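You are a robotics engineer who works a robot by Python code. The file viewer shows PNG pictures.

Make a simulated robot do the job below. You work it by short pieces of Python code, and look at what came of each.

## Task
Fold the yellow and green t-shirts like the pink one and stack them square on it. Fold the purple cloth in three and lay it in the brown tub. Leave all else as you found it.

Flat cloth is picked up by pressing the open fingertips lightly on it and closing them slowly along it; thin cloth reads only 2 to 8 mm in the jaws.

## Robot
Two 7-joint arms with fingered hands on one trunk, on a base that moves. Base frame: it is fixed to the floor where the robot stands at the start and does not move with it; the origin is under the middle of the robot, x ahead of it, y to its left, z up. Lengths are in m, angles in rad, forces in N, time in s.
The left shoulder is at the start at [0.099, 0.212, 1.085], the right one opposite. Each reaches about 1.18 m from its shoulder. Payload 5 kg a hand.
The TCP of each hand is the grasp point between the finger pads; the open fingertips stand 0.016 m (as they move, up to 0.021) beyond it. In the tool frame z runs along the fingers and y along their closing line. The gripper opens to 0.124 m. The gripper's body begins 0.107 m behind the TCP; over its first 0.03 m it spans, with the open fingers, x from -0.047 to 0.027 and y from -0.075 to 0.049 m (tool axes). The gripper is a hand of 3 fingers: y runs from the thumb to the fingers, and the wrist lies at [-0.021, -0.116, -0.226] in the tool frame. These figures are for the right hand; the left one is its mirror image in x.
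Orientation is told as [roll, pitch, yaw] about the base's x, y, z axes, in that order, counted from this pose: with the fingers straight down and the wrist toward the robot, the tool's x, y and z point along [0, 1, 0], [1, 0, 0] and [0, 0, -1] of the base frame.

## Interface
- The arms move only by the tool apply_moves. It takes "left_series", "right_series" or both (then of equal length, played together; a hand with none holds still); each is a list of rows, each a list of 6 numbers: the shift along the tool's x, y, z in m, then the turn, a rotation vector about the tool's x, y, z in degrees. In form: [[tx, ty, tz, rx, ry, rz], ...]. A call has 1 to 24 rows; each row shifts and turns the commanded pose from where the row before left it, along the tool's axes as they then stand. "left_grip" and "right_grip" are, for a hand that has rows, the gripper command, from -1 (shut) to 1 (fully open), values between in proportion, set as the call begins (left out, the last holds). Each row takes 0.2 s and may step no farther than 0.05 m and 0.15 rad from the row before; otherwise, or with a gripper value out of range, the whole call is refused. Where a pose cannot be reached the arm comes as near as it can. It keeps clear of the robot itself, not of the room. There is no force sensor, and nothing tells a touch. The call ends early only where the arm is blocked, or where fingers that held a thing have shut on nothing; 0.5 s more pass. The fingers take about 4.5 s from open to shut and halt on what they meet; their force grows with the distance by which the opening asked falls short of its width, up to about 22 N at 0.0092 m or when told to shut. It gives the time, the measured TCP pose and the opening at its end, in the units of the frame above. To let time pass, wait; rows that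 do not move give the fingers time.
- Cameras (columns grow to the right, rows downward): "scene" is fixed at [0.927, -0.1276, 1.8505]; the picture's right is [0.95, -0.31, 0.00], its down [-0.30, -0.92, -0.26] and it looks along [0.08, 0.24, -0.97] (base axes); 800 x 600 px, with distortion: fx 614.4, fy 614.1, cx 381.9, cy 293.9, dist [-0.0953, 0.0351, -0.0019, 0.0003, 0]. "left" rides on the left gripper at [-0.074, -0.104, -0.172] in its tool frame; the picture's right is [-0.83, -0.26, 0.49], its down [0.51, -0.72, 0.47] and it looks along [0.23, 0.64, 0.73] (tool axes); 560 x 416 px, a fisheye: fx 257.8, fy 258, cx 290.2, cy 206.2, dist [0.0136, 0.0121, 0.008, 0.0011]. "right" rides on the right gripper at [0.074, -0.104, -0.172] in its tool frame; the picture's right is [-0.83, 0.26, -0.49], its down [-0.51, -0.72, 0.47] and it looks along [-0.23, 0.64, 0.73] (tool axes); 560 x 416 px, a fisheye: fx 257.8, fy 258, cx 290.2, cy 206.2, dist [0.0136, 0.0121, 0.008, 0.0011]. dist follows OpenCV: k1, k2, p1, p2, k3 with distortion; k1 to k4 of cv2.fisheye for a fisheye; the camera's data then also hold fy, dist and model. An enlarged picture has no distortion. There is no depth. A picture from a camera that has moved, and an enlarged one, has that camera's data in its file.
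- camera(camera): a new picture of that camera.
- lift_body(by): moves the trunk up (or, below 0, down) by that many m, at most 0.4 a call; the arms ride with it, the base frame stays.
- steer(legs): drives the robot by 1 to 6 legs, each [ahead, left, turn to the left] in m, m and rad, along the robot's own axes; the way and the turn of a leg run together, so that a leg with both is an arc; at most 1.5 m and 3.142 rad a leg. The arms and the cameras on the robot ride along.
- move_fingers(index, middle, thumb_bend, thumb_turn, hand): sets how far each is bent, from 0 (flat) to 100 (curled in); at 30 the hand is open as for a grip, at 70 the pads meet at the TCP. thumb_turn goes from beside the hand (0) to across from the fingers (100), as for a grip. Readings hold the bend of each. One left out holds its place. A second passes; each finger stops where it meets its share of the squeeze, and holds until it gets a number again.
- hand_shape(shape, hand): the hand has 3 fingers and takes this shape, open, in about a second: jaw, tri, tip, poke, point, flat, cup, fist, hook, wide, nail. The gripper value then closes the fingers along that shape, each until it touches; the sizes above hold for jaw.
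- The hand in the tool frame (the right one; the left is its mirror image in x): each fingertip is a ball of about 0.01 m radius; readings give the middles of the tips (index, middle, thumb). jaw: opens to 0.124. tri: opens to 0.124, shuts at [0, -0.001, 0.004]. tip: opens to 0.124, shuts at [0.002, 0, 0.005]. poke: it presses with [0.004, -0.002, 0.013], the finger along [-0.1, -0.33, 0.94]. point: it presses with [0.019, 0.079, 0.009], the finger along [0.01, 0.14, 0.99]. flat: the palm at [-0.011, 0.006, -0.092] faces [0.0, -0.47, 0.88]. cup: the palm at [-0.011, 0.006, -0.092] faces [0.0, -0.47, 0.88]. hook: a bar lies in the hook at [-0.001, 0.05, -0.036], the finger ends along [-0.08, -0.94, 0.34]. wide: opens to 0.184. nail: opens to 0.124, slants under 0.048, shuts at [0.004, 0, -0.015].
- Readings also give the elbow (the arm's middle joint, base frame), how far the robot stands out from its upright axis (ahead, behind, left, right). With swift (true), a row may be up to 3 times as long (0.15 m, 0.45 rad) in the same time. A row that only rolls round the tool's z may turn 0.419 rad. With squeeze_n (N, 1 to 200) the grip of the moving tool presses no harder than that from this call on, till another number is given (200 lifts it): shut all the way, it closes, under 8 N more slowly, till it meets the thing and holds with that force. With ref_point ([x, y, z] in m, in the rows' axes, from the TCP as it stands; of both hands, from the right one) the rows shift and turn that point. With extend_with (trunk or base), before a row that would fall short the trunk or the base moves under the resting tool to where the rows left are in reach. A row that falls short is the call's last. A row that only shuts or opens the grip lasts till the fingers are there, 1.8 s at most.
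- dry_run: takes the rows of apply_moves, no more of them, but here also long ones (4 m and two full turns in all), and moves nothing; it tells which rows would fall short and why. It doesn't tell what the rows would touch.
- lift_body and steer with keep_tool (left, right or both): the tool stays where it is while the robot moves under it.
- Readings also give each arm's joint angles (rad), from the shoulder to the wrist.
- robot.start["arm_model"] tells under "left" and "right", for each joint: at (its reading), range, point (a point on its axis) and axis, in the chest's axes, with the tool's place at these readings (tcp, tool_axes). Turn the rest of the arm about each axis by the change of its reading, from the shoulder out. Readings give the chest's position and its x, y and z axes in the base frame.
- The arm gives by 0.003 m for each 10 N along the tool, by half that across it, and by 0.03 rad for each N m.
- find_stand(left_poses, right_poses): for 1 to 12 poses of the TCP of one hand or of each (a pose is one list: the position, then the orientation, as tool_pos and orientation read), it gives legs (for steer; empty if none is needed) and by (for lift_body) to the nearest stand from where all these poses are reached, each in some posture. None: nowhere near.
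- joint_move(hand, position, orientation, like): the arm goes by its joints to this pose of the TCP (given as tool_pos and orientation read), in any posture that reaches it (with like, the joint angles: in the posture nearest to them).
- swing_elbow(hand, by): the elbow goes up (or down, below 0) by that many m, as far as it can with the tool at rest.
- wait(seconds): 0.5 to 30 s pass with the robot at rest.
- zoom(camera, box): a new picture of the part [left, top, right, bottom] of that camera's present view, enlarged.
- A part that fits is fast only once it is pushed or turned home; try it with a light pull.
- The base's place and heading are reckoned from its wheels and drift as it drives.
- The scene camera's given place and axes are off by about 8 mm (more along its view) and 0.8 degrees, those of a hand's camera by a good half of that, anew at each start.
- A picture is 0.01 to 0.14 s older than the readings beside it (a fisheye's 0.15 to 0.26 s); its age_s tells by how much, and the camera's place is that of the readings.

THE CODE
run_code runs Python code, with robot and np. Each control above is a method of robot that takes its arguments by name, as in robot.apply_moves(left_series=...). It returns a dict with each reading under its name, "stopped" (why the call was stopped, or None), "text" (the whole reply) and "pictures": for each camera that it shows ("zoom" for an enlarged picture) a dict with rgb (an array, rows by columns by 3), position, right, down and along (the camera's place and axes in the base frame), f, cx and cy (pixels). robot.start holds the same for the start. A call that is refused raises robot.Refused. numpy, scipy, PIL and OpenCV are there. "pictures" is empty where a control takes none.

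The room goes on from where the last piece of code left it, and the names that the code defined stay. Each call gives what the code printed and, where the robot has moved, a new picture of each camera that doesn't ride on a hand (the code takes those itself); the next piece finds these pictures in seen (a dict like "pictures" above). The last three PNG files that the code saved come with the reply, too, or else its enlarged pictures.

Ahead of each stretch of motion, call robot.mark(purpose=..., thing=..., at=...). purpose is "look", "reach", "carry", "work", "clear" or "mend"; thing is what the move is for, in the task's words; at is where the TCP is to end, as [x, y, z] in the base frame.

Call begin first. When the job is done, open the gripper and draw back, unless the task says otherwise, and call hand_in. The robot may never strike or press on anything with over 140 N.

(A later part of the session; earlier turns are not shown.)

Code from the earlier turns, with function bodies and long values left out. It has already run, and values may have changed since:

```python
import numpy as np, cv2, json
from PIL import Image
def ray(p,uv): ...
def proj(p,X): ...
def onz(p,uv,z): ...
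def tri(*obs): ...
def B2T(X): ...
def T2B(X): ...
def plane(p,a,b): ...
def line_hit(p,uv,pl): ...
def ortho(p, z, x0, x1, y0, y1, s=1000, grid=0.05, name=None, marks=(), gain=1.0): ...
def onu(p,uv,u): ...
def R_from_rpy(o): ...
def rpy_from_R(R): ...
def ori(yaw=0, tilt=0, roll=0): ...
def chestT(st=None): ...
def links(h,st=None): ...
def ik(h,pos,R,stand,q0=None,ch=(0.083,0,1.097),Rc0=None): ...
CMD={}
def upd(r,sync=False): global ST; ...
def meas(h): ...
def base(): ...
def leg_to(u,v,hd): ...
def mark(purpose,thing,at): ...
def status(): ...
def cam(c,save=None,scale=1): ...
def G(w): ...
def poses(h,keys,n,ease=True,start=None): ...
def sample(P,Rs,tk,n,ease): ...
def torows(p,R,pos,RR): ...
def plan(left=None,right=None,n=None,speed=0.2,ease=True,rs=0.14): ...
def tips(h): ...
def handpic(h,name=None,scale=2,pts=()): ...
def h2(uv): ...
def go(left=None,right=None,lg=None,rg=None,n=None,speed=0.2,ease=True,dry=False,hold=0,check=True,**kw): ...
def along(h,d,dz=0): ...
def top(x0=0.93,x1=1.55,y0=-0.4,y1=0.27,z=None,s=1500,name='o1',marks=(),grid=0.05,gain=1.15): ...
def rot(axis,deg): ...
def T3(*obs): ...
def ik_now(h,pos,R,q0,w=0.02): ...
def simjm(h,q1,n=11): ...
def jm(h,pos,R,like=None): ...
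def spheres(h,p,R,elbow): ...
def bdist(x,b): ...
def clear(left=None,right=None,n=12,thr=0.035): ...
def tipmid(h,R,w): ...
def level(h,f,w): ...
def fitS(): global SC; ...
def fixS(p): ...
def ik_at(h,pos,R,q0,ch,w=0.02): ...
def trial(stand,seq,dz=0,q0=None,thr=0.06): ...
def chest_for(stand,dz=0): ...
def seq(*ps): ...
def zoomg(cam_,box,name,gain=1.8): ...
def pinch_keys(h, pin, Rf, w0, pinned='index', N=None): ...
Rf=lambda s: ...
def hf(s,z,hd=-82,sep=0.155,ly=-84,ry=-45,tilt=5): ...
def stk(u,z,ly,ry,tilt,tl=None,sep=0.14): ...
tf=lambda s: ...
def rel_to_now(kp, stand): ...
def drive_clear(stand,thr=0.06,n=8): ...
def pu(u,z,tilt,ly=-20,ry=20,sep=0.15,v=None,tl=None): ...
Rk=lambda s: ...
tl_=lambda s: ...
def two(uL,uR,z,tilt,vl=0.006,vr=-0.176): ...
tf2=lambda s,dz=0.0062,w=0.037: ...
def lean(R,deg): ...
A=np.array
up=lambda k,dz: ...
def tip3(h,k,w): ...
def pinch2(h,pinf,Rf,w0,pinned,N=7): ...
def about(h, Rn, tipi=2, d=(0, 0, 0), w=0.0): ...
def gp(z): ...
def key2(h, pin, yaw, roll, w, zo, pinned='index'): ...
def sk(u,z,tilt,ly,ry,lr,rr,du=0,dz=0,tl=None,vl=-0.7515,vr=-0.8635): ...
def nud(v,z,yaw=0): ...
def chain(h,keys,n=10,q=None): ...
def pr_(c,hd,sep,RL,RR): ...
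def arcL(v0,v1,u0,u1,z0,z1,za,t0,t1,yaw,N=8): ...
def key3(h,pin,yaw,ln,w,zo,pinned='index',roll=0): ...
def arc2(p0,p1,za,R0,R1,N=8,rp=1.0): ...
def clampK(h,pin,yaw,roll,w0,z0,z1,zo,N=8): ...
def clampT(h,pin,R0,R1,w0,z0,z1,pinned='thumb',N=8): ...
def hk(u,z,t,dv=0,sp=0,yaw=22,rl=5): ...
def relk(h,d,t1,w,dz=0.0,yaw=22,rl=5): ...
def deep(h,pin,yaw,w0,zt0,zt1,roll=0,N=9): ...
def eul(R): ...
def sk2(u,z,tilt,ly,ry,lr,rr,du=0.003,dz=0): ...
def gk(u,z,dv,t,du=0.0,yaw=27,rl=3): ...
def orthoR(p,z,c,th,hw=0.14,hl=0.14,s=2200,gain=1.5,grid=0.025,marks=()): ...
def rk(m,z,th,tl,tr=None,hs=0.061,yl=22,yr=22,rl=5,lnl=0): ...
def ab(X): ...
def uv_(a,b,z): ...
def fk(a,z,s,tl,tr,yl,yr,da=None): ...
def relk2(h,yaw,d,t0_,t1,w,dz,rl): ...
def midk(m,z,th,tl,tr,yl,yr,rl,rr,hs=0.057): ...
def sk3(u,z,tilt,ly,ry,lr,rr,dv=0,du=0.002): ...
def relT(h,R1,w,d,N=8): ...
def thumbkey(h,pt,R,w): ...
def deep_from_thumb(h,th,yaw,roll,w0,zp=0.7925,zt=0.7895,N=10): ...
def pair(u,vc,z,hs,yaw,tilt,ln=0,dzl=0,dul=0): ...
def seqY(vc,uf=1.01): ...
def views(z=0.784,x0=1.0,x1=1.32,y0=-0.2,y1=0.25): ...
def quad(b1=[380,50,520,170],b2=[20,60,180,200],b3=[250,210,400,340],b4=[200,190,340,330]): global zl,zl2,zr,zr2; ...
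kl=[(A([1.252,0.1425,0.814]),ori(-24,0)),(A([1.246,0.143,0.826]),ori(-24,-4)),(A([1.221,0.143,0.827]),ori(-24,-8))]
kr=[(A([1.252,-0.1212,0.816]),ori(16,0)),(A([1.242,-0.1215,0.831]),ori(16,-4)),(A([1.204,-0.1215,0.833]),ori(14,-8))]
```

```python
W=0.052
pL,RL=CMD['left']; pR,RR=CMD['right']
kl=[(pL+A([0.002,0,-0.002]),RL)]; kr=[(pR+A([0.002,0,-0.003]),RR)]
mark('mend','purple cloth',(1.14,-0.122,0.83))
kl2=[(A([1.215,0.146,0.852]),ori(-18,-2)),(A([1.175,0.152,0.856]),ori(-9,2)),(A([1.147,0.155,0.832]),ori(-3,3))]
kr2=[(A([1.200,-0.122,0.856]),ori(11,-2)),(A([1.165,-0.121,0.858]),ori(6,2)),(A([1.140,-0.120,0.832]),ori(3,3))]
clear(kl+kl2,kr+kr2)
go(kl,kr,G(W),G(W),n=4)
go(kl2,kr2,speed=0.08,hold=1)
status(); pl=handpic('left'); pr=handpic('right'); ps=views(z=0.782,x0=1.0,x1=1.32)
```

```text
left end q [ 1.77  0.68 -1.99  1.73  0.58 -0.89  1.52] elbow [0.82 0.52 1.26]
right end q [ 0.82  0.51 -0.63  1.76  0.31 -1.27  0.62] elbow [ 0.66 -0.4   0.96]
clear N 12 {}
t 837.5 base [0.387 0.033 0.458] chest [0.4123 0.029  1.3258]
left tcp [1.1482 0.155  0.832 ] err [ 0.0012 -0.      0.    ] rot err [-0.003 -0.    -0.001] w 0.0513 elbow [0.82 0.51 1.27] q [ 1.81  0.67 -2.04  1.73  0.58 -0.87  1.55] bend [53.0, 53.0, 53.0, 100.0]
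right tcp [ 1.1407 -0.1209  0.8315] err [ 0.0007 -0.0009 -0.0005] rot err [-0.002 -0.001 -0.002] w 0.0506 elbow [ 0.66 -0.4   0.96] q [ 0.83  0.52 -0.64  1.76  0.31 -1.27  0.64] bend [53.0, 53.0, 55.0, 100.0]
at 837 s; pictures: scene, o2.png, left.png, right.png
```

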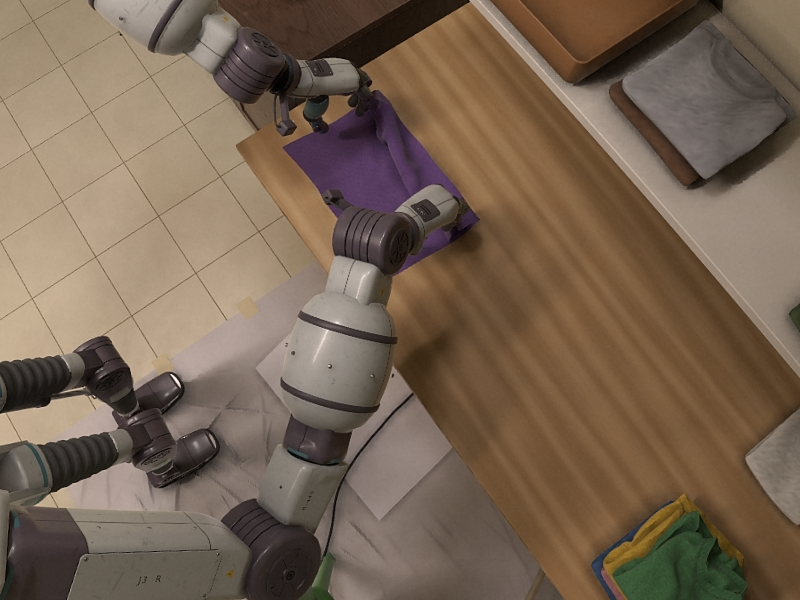

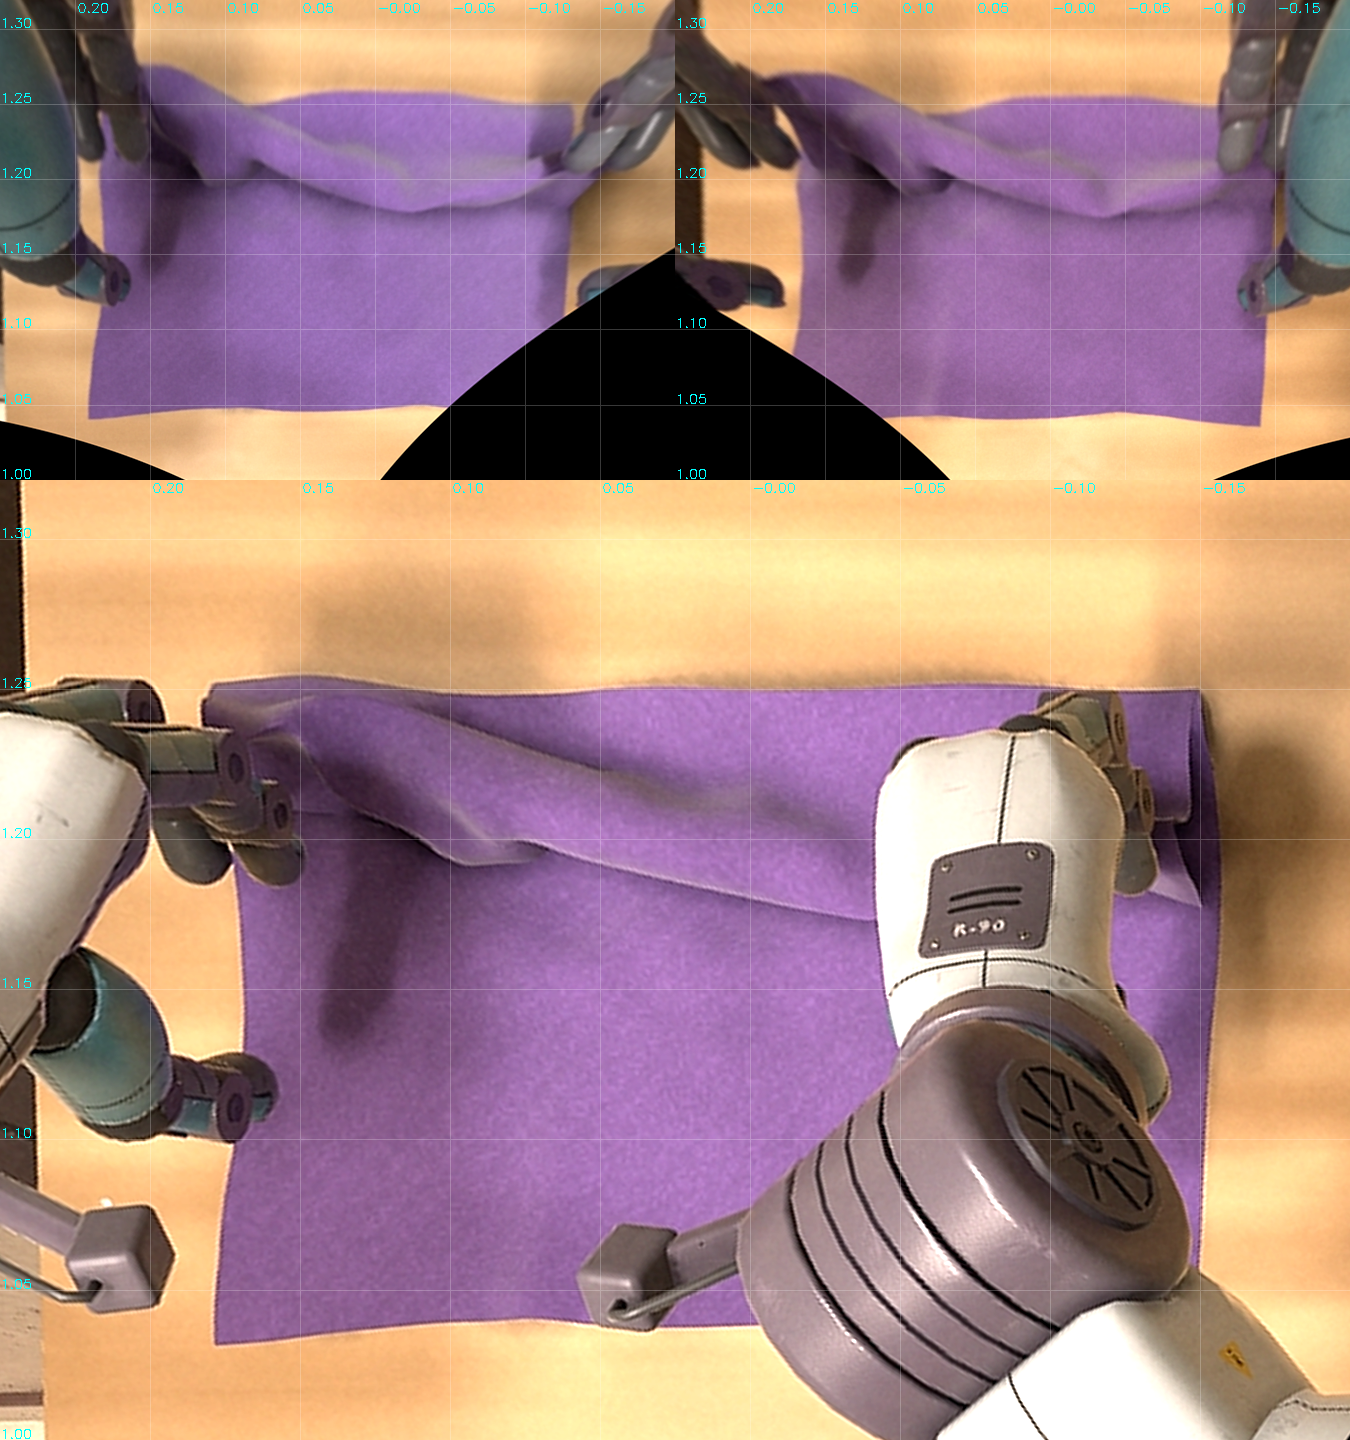

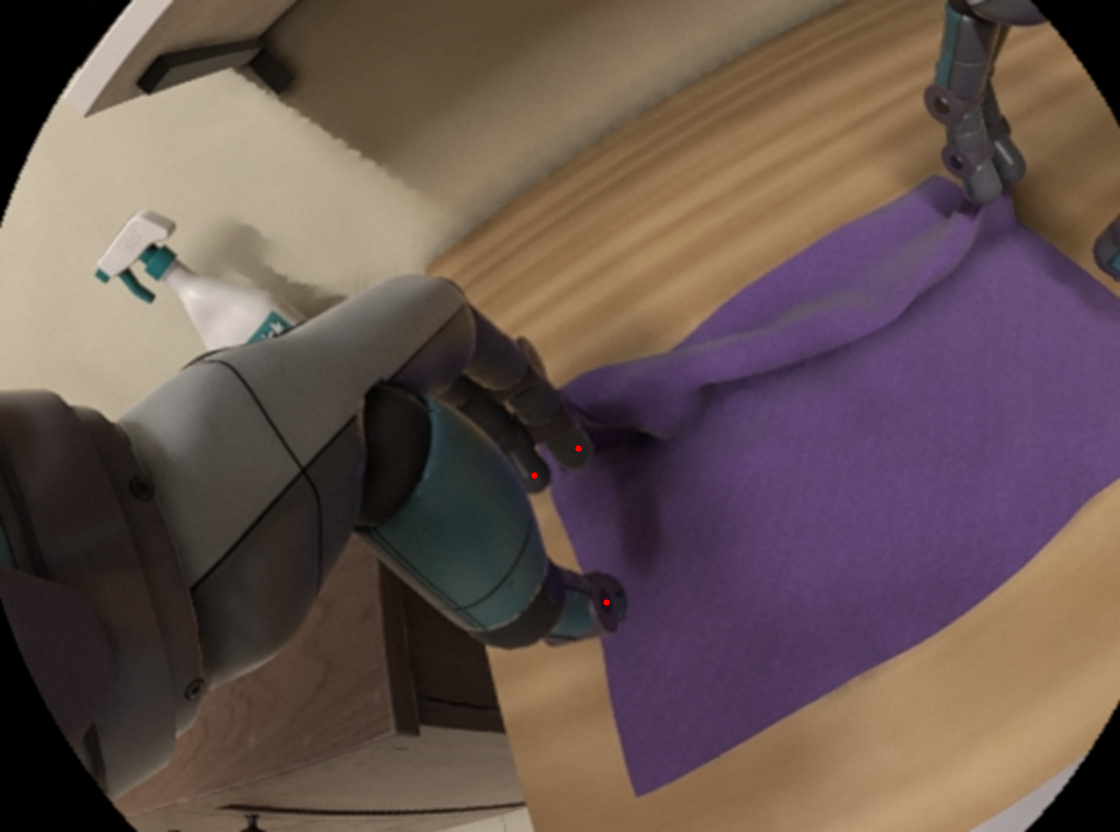

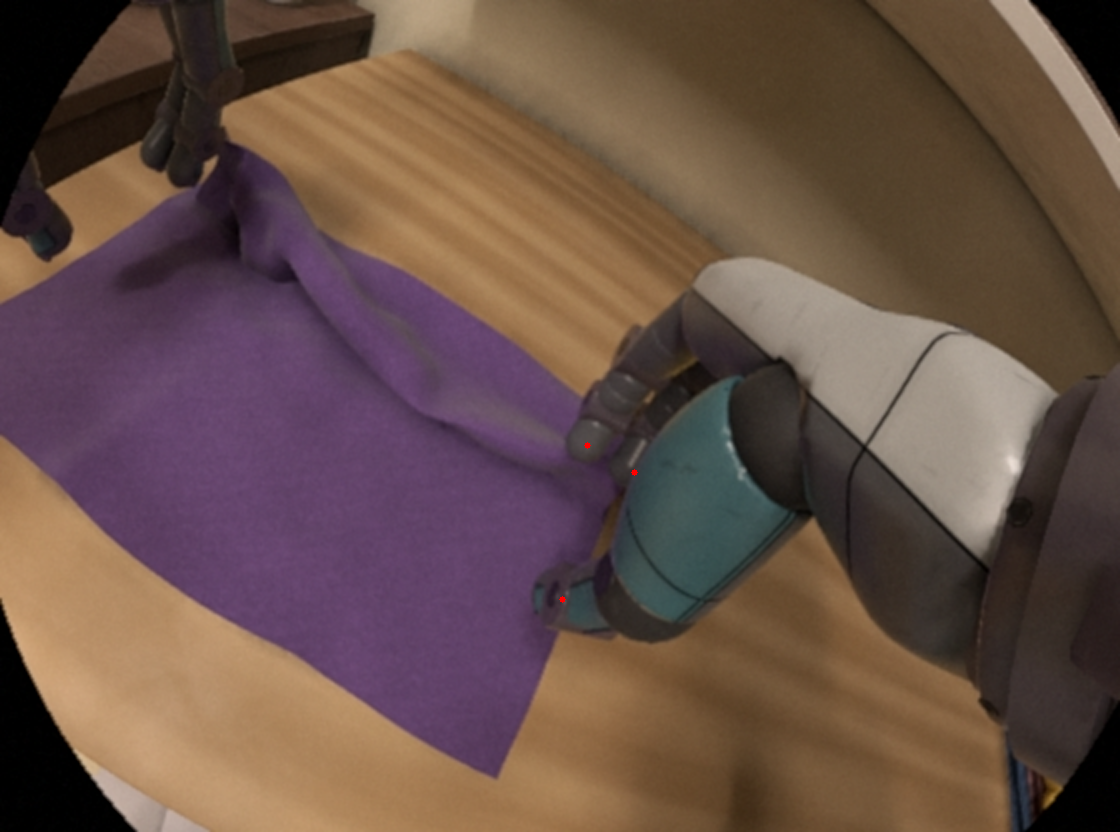

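```python
W=0.043
kL=(A([1.145,0.156,0.7935]),ori(-2,2.5,0)); kR=(A([1.1395,-0.1185,0.7925]),ori(2,2.5,0))
print(tip3('left',kL,W),tip3('right',kR,W))
kl=[up(kL,0.014),kL]; kr=[up(kR,0.014),kR]
clear(kl,kr); mark('reach','purple cloth',kR[0])
go(kl,kr,G(W),G(W),n=7,hold=1)
status(); print(tips('left').round(4),tips('right').round(4))
pl=handpic('left'); pr=handpic('right'); ps=views(z=0.782,x0=1.0,x1=1.32)
```

```text
[[1.1763 0.1459 0.7901]
 [1.1772 0.1709 0.7899]
 [1.1137 0.1571 0.7885]] [[ 1.1708 -0.1084  0.7891]
 [ 1.1717 -0.1334  0.7889]
 [ 1.1082 -0.1196  0.7875]]
left end q [ 1.75  0.64 -2.04  1.68  0.54 -0.86  1.59] elbow [0.82 0.5  1.25]
right end q [ 0.8   0.5  -0.65  1.71  0.28 -1.21  0.65] elbow [ 0.65 -0.39  0.95]
clear N 12 {}
t 839.3 base [0.387 0.033 0.458] chest [0.4105 0.0293 1.3261]
left tcp [1.1448 0.1558 0.7959] err [-0.0002 -0.0002  0.0024] rot err [ 0.     0.002 -0.001] w 0.0427 elbow [0.82 0.5  1.25] q [ 1.75  0.64 -2.04  1.68  0.55 -0.86  1.58] bend [56.0, 56.0, 57.0, 100.0]
right tcp [ 1.1397 -0.1192  0.7956] err [ 0.0002 -0.0007  0.0031] rot err [0.005 0.002 0.002] w 0.0436 elbow [ 0.65 -0.39  0.95] q [ 0.8   0.5  -0.65  1.7   0.29 -1.22  0.64] bend [56.0, 56.0, 56.0, 100.0]
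[[1.1762 0.1456 0.7922]
 [1.1764 0.171  0.7928]
 [1.1125 0.1573 0.7906]] [[ 1.1709 -0.1091  0.7918]
 [ 1.1713 -0.1342  0.792 ]
 [ 1.108  -0.1206  0.7923]]
at 839 s; pictures: scene, o2.png, left.png, right.png
```

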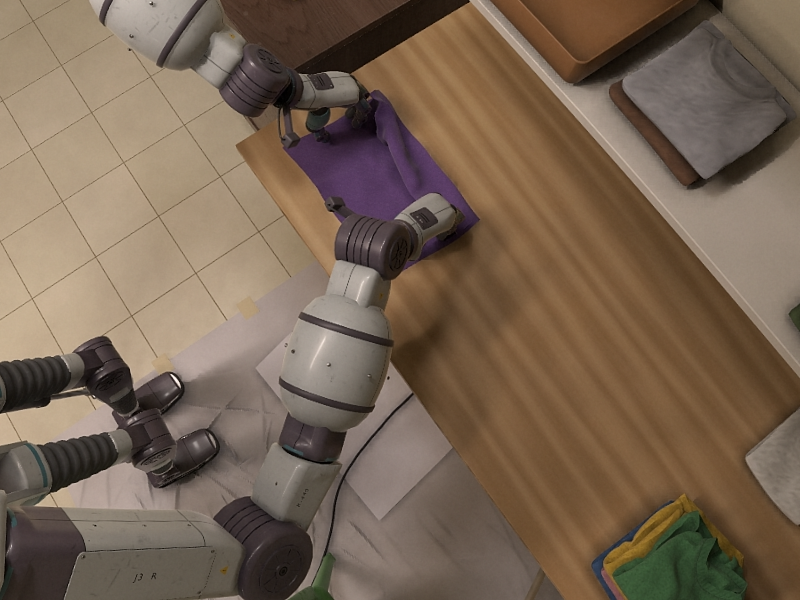

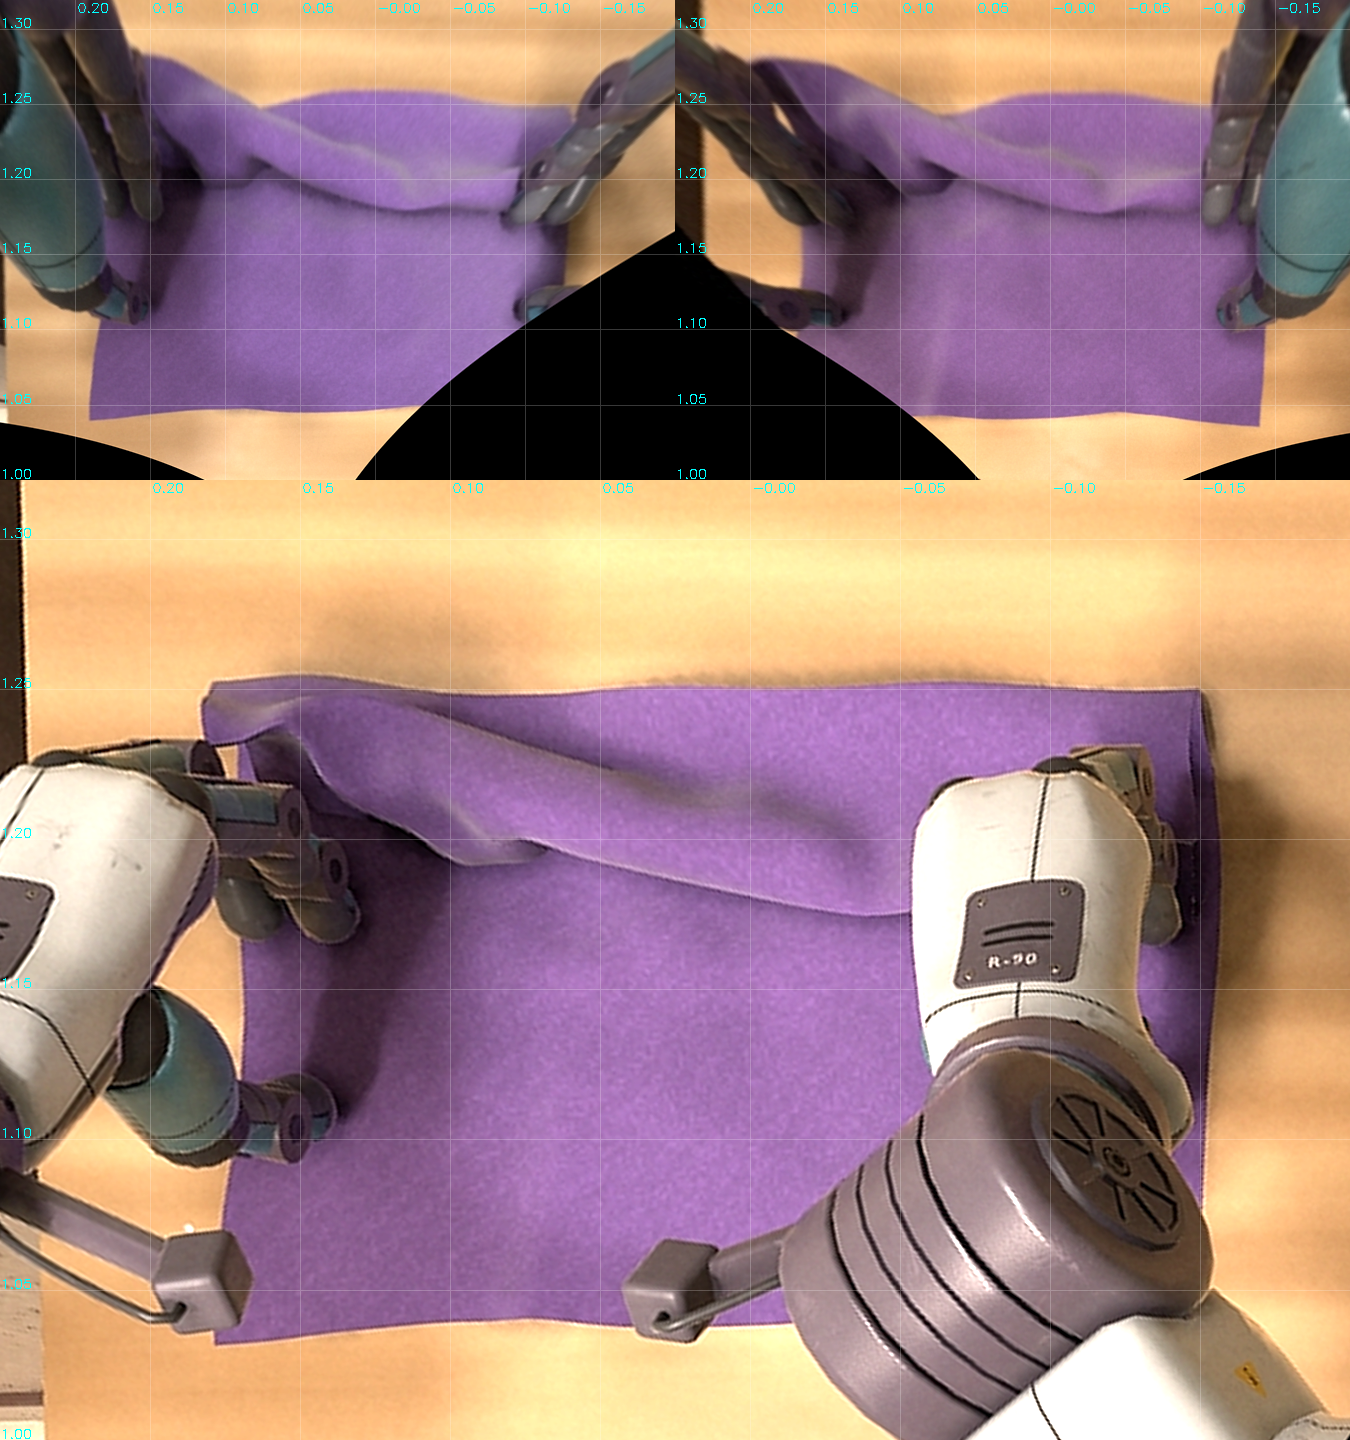

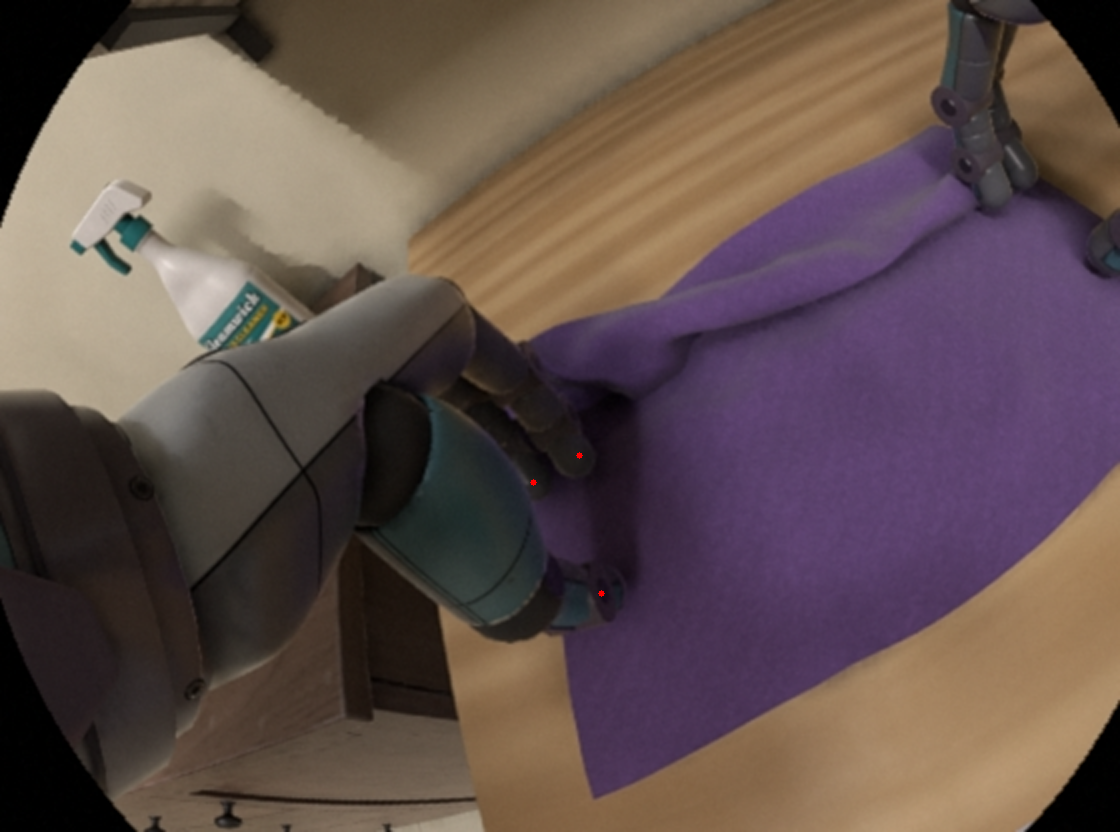

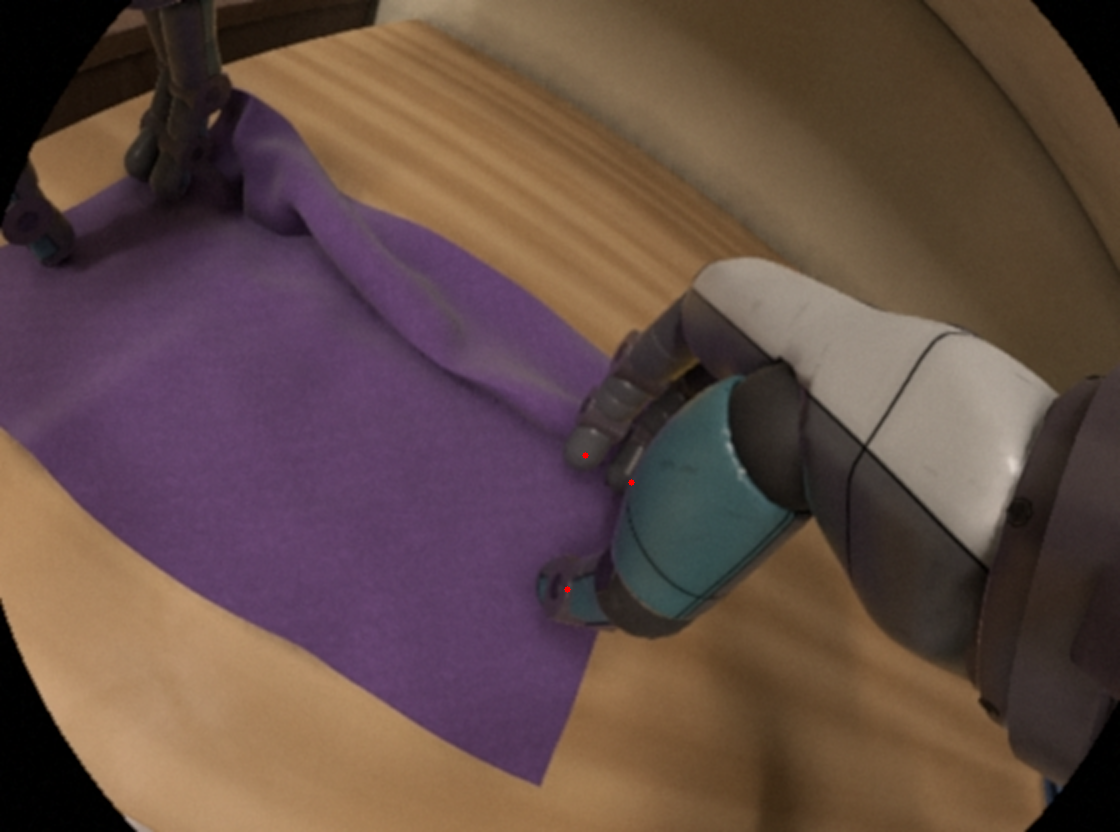

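```python
kl=[(kL[0]+A([0,0,-0.0006]),ori(-2,5.5,0)),(kL[0]+A([0,0,-0.0008]),ori(-2,11,0))]
kr=[(kR[0]+A([0,0,-0.0004]),ori(2,6.5,0)),(kR[0]+A([0,0,-0.0008]),ori(2,13,0))]
go(kl,kr,-1,-1,n=8,ease=False,hold=3)
status(); print(tips('left').round(4),tips('right').round(4))
pl=handpic('left'); pr=handpic('right'); ps=views(z=0.782,x0=1.0,x1=1.32); quad([460,50,560,170],[0,50,130,170]); Image.open('o2.png').save('o2.png')
```

```text
t 842.0 base [0.387 0.033 0.458] chest [0.4101 0.0294 1.3258]
left tcp [1.1447 0.1551 0.7966] err [-0.0003 -0.0009  0.0039] rot err [-0.    -0.    -0.002] w 0.0 elbow [0.81 0.52 1.22] q [ 1.68  0.68 -2.    1.74  0.28 -0.92  1.72] bend [69.0, 72.0, 70.0, 100.0]
right tcp [ 1.1387 -0.118   0.7968] err [-0.0008  0.0005  0.0051] rot err [0.005 0.005 0.004] w 0.0 elbow [ 0.62 -0.4   0.94] q [ 0.71  0.52 -0.64  1.77  0.12 -1.06  0.73] bend [70.0, 72.0, 70.0, 100.0]
[[1.1531 0.1476 0.7919]
 [1.1476 0.1713 0.7935]
 [1.1363 0.1563 0.791 ]] [[ 1.1443 -0.109   0.7927]
 [ 1.1412 -0.1337  0.7922]
 [ 1.1314 -0.1187  0.7922]]
at 842 s; pictures: scene, right.png, z5.png, o2.png
```

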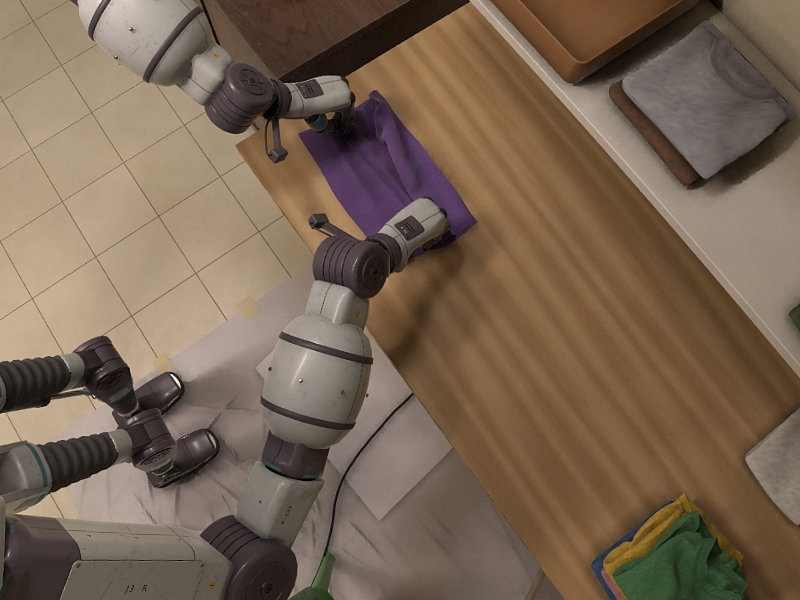

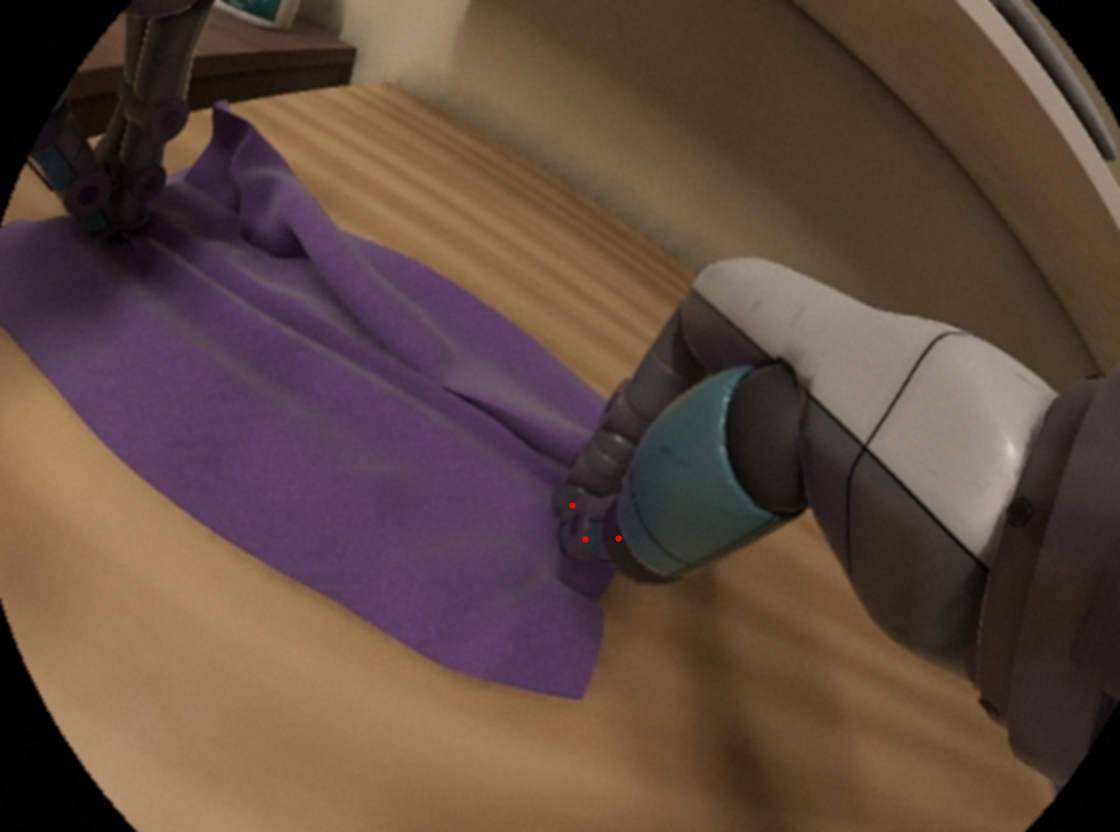

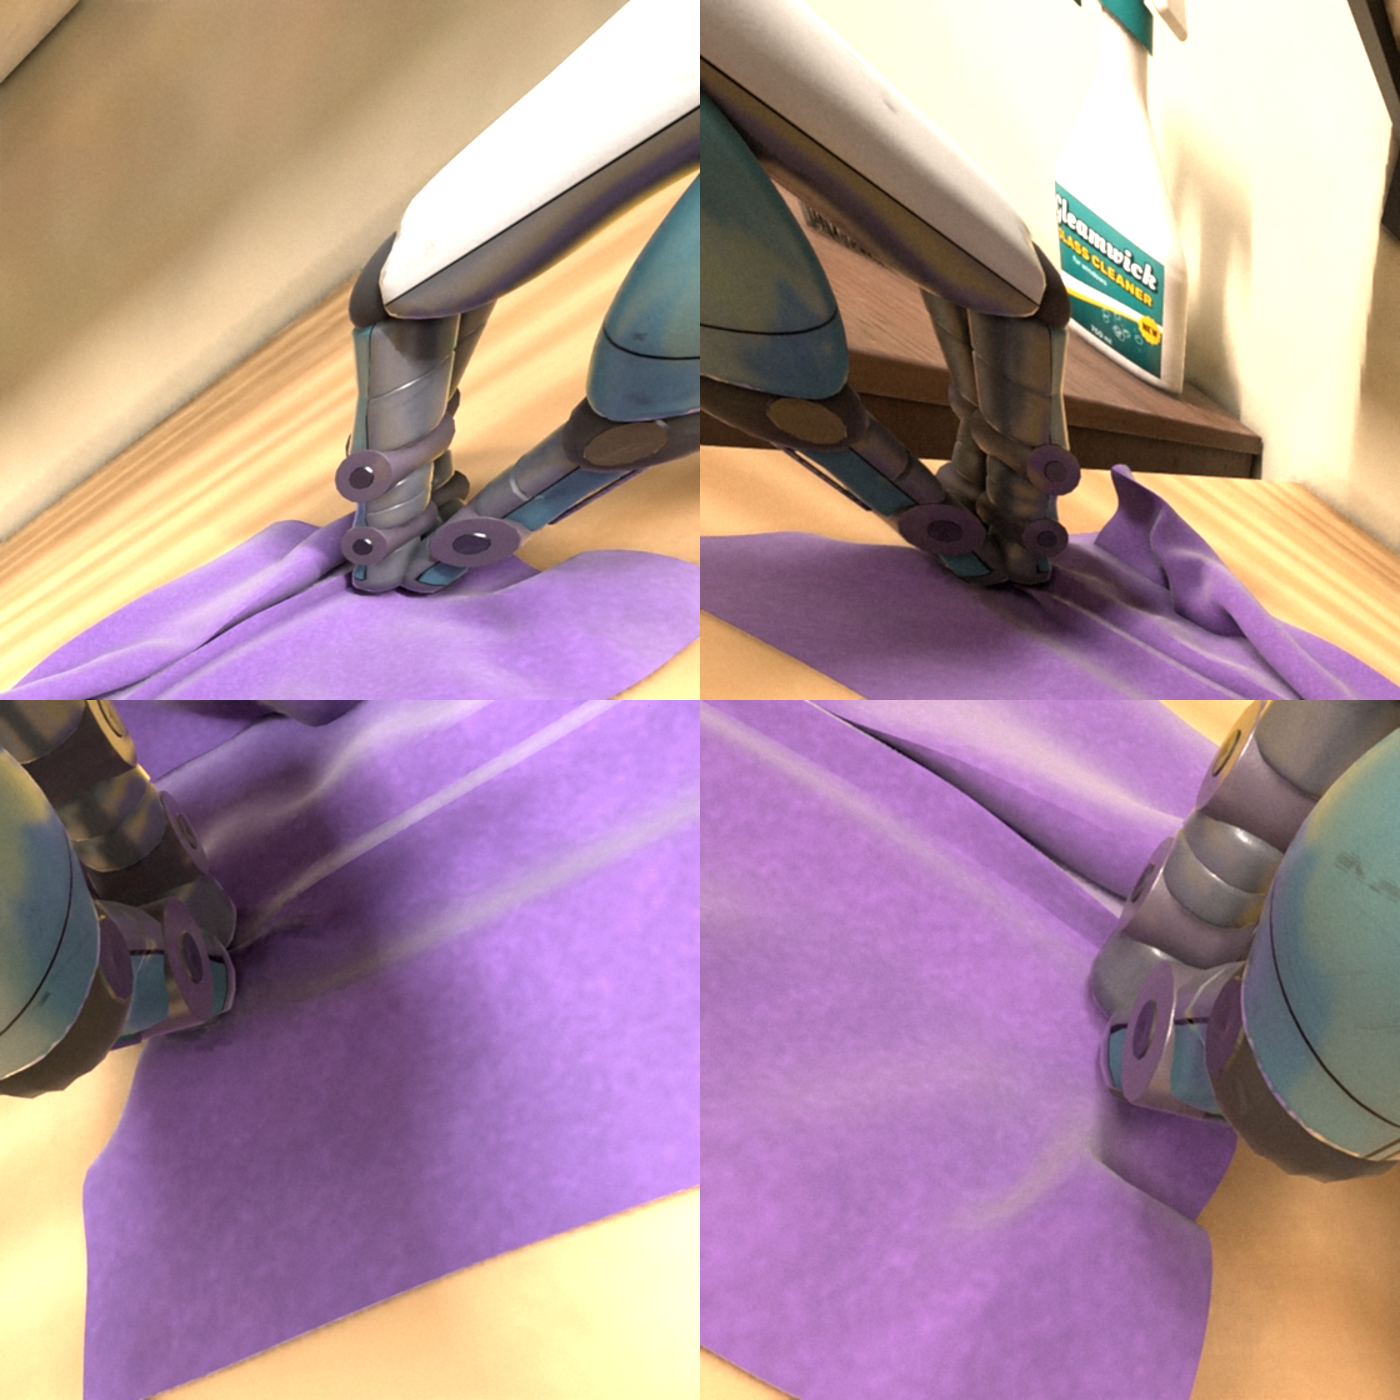

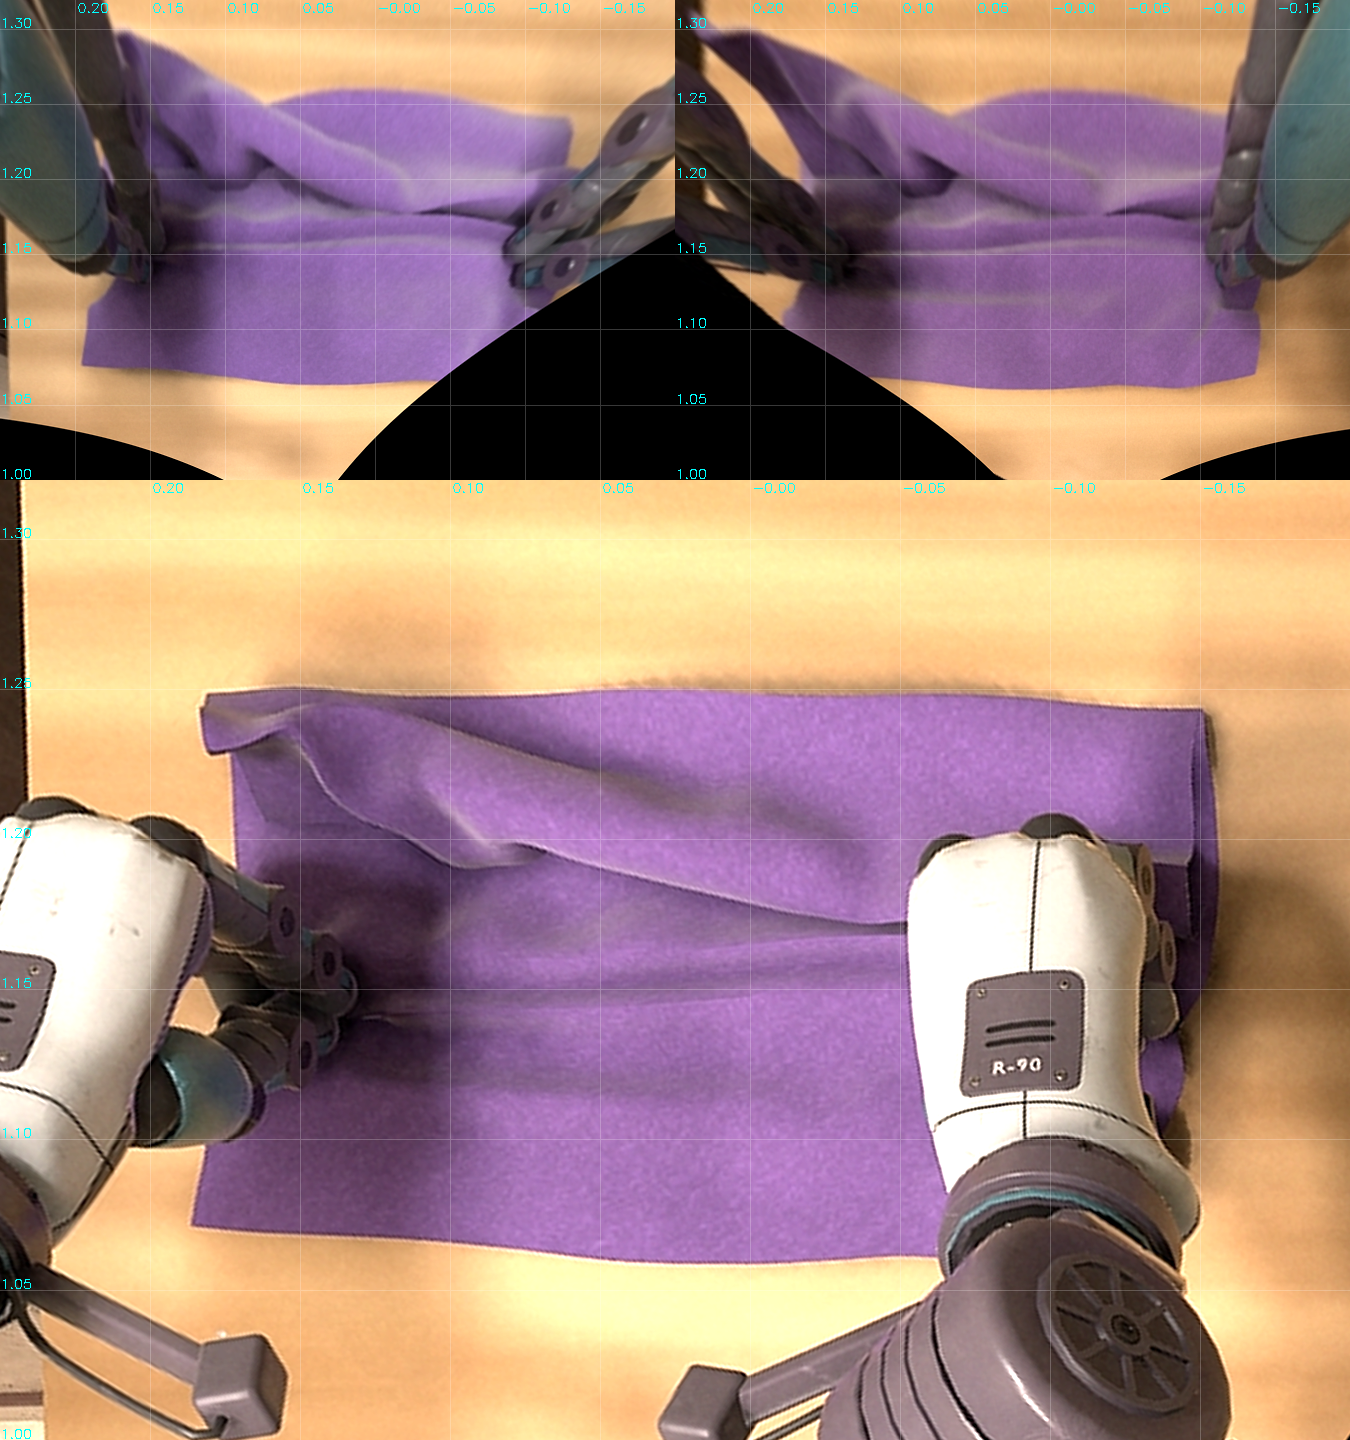

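```python
kl=[(A([1.143,0.1555,0.815]),ori(-2,11,0)),(A([1.135,0.1555,0.885]),ori(-3,13,0))]
kr=[(A([1.138,-0.118,0.815]),ori(2,13,0)),(A([1.130,-0.118,0.885]),ori(3,13,0))]
clear(kl,kr); mark('work','purple cloth',kr[-1][0])
go(kl,kr,speed=0.06)
status(); pl=handpic('left'); pr=handpic('right')
```

```text
left end q [ 1.8   0.75 -1.98  1.89  0.34 -0.99  1.66] elbow [0.8  0.54 1.27]
right end q [ 0.77  0.56 -0.61  1.91  0.2  -1.22  0.7 ] elbow [ 0.64 -0.42  0.96]
clear N 12 {}
t 844.5 base [0.387 0.033 0.458] chest [0.4123 0.0292 1.3262]
left tcp [1.1356 0.1551 0.885 ] err [ 0.0006 -0.0004  0.    ] rot err [-0.005 -0.002  0.003] w 0.0 elbow [0.8  0.54 1.27] q [ 1.81  0.75 -2.    1.89  0.34 -0.99  1.68] bend [70.0, 72.0, 70.0, 100.0]
right tcp [ 1.1309 -0.1188  0.8841] err [ 0.0009 -0.0008 -0.0009] rot err [ 0.    -0.005 -0.006] w 0.0 elbow [ 0.64 -0.42  0.96] q [ 0.77  0.56 -0.61  1.92  0.19 -1.22  0.7 ] bend [70.0, 71.0, 70.0, 100.0]
at 845 s; pictures: scene, left.png, right.png
```

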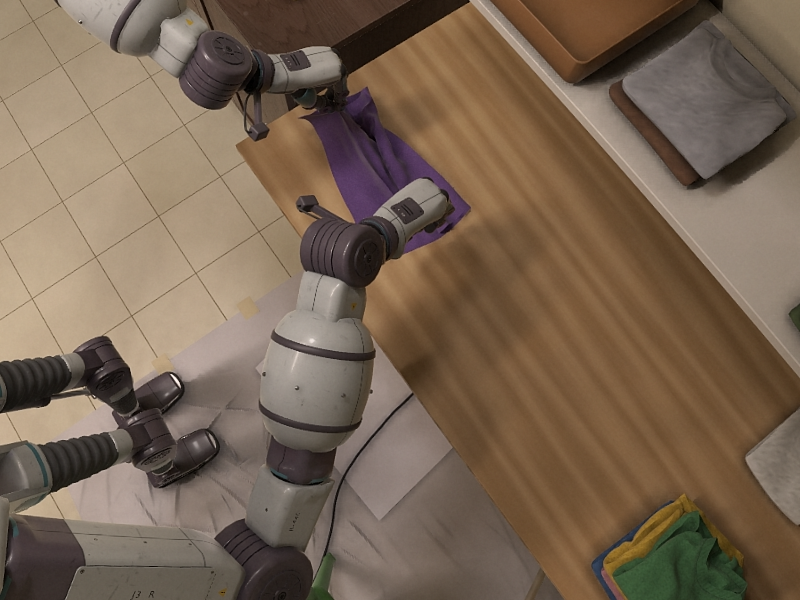

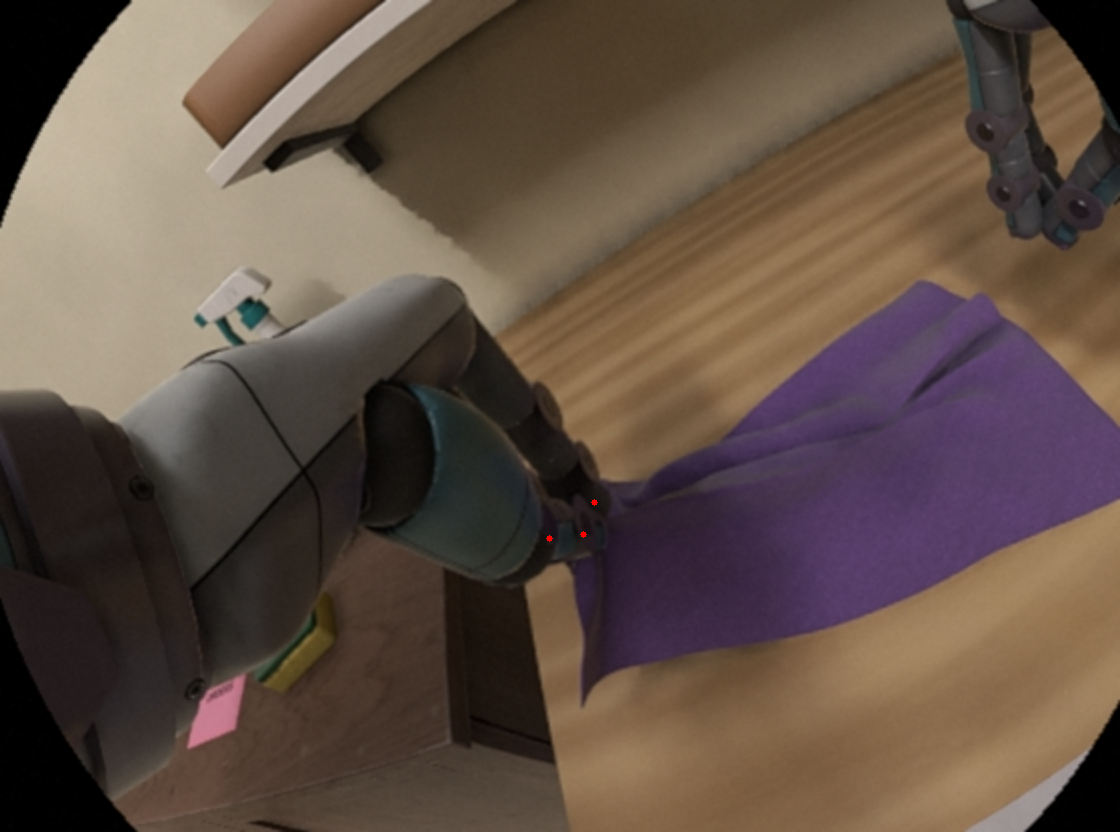

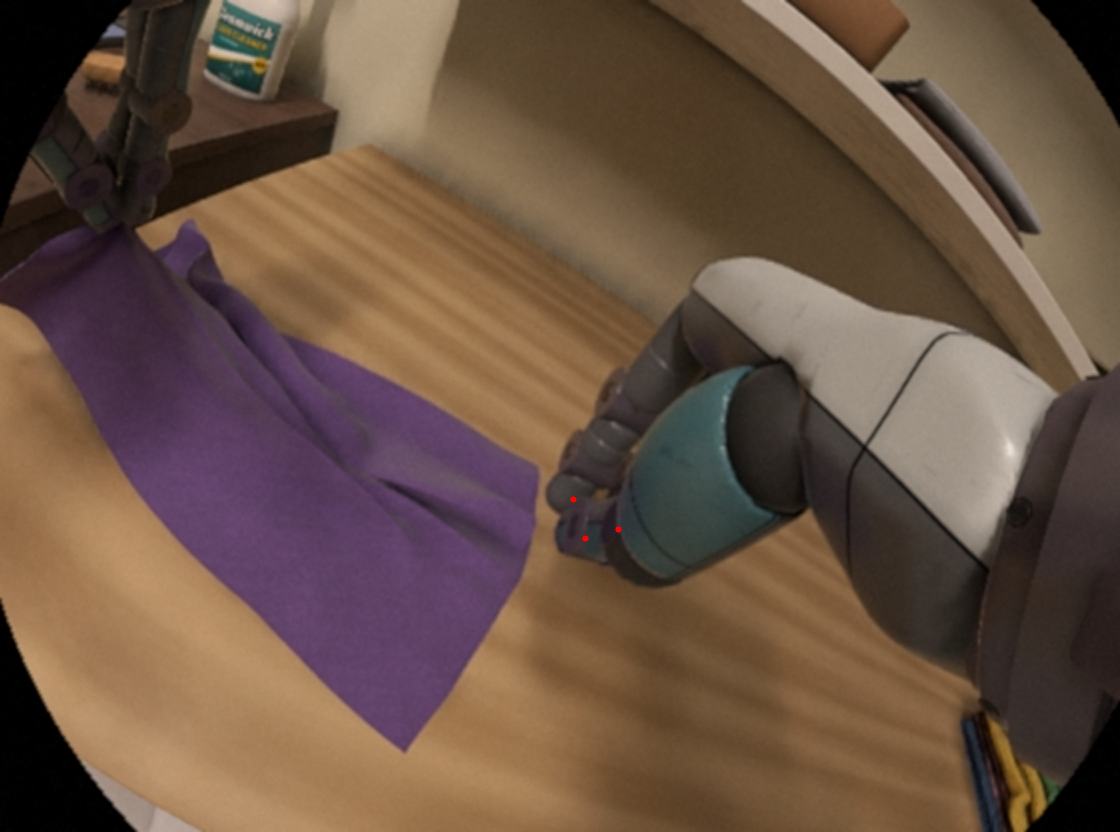

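```python
ps=views(z=0.782,x0=1.0,x1=1.32)
zs=fixS(robot.zoom(camera='scene',box=[280,70,400,170])['pictures']['zoom']); Image.fromarray(np.clip(zs['rgb']*2.0,0,255).astype(np.uint8)).save('z1.png')
zl=zoomg('left',[250,220,400,370],'z2',2.0); Image.open('o2.png').save('o2.png')
print(tips('left').round(4))
```

```text
[[1.1425 0.1458 0.8809]
 [1.1374 0.1702 0.8812]
 [1.1299 0.1542 0.881 ]]
at 845 s; pictures: z1.png, z2.png, o2.png
```

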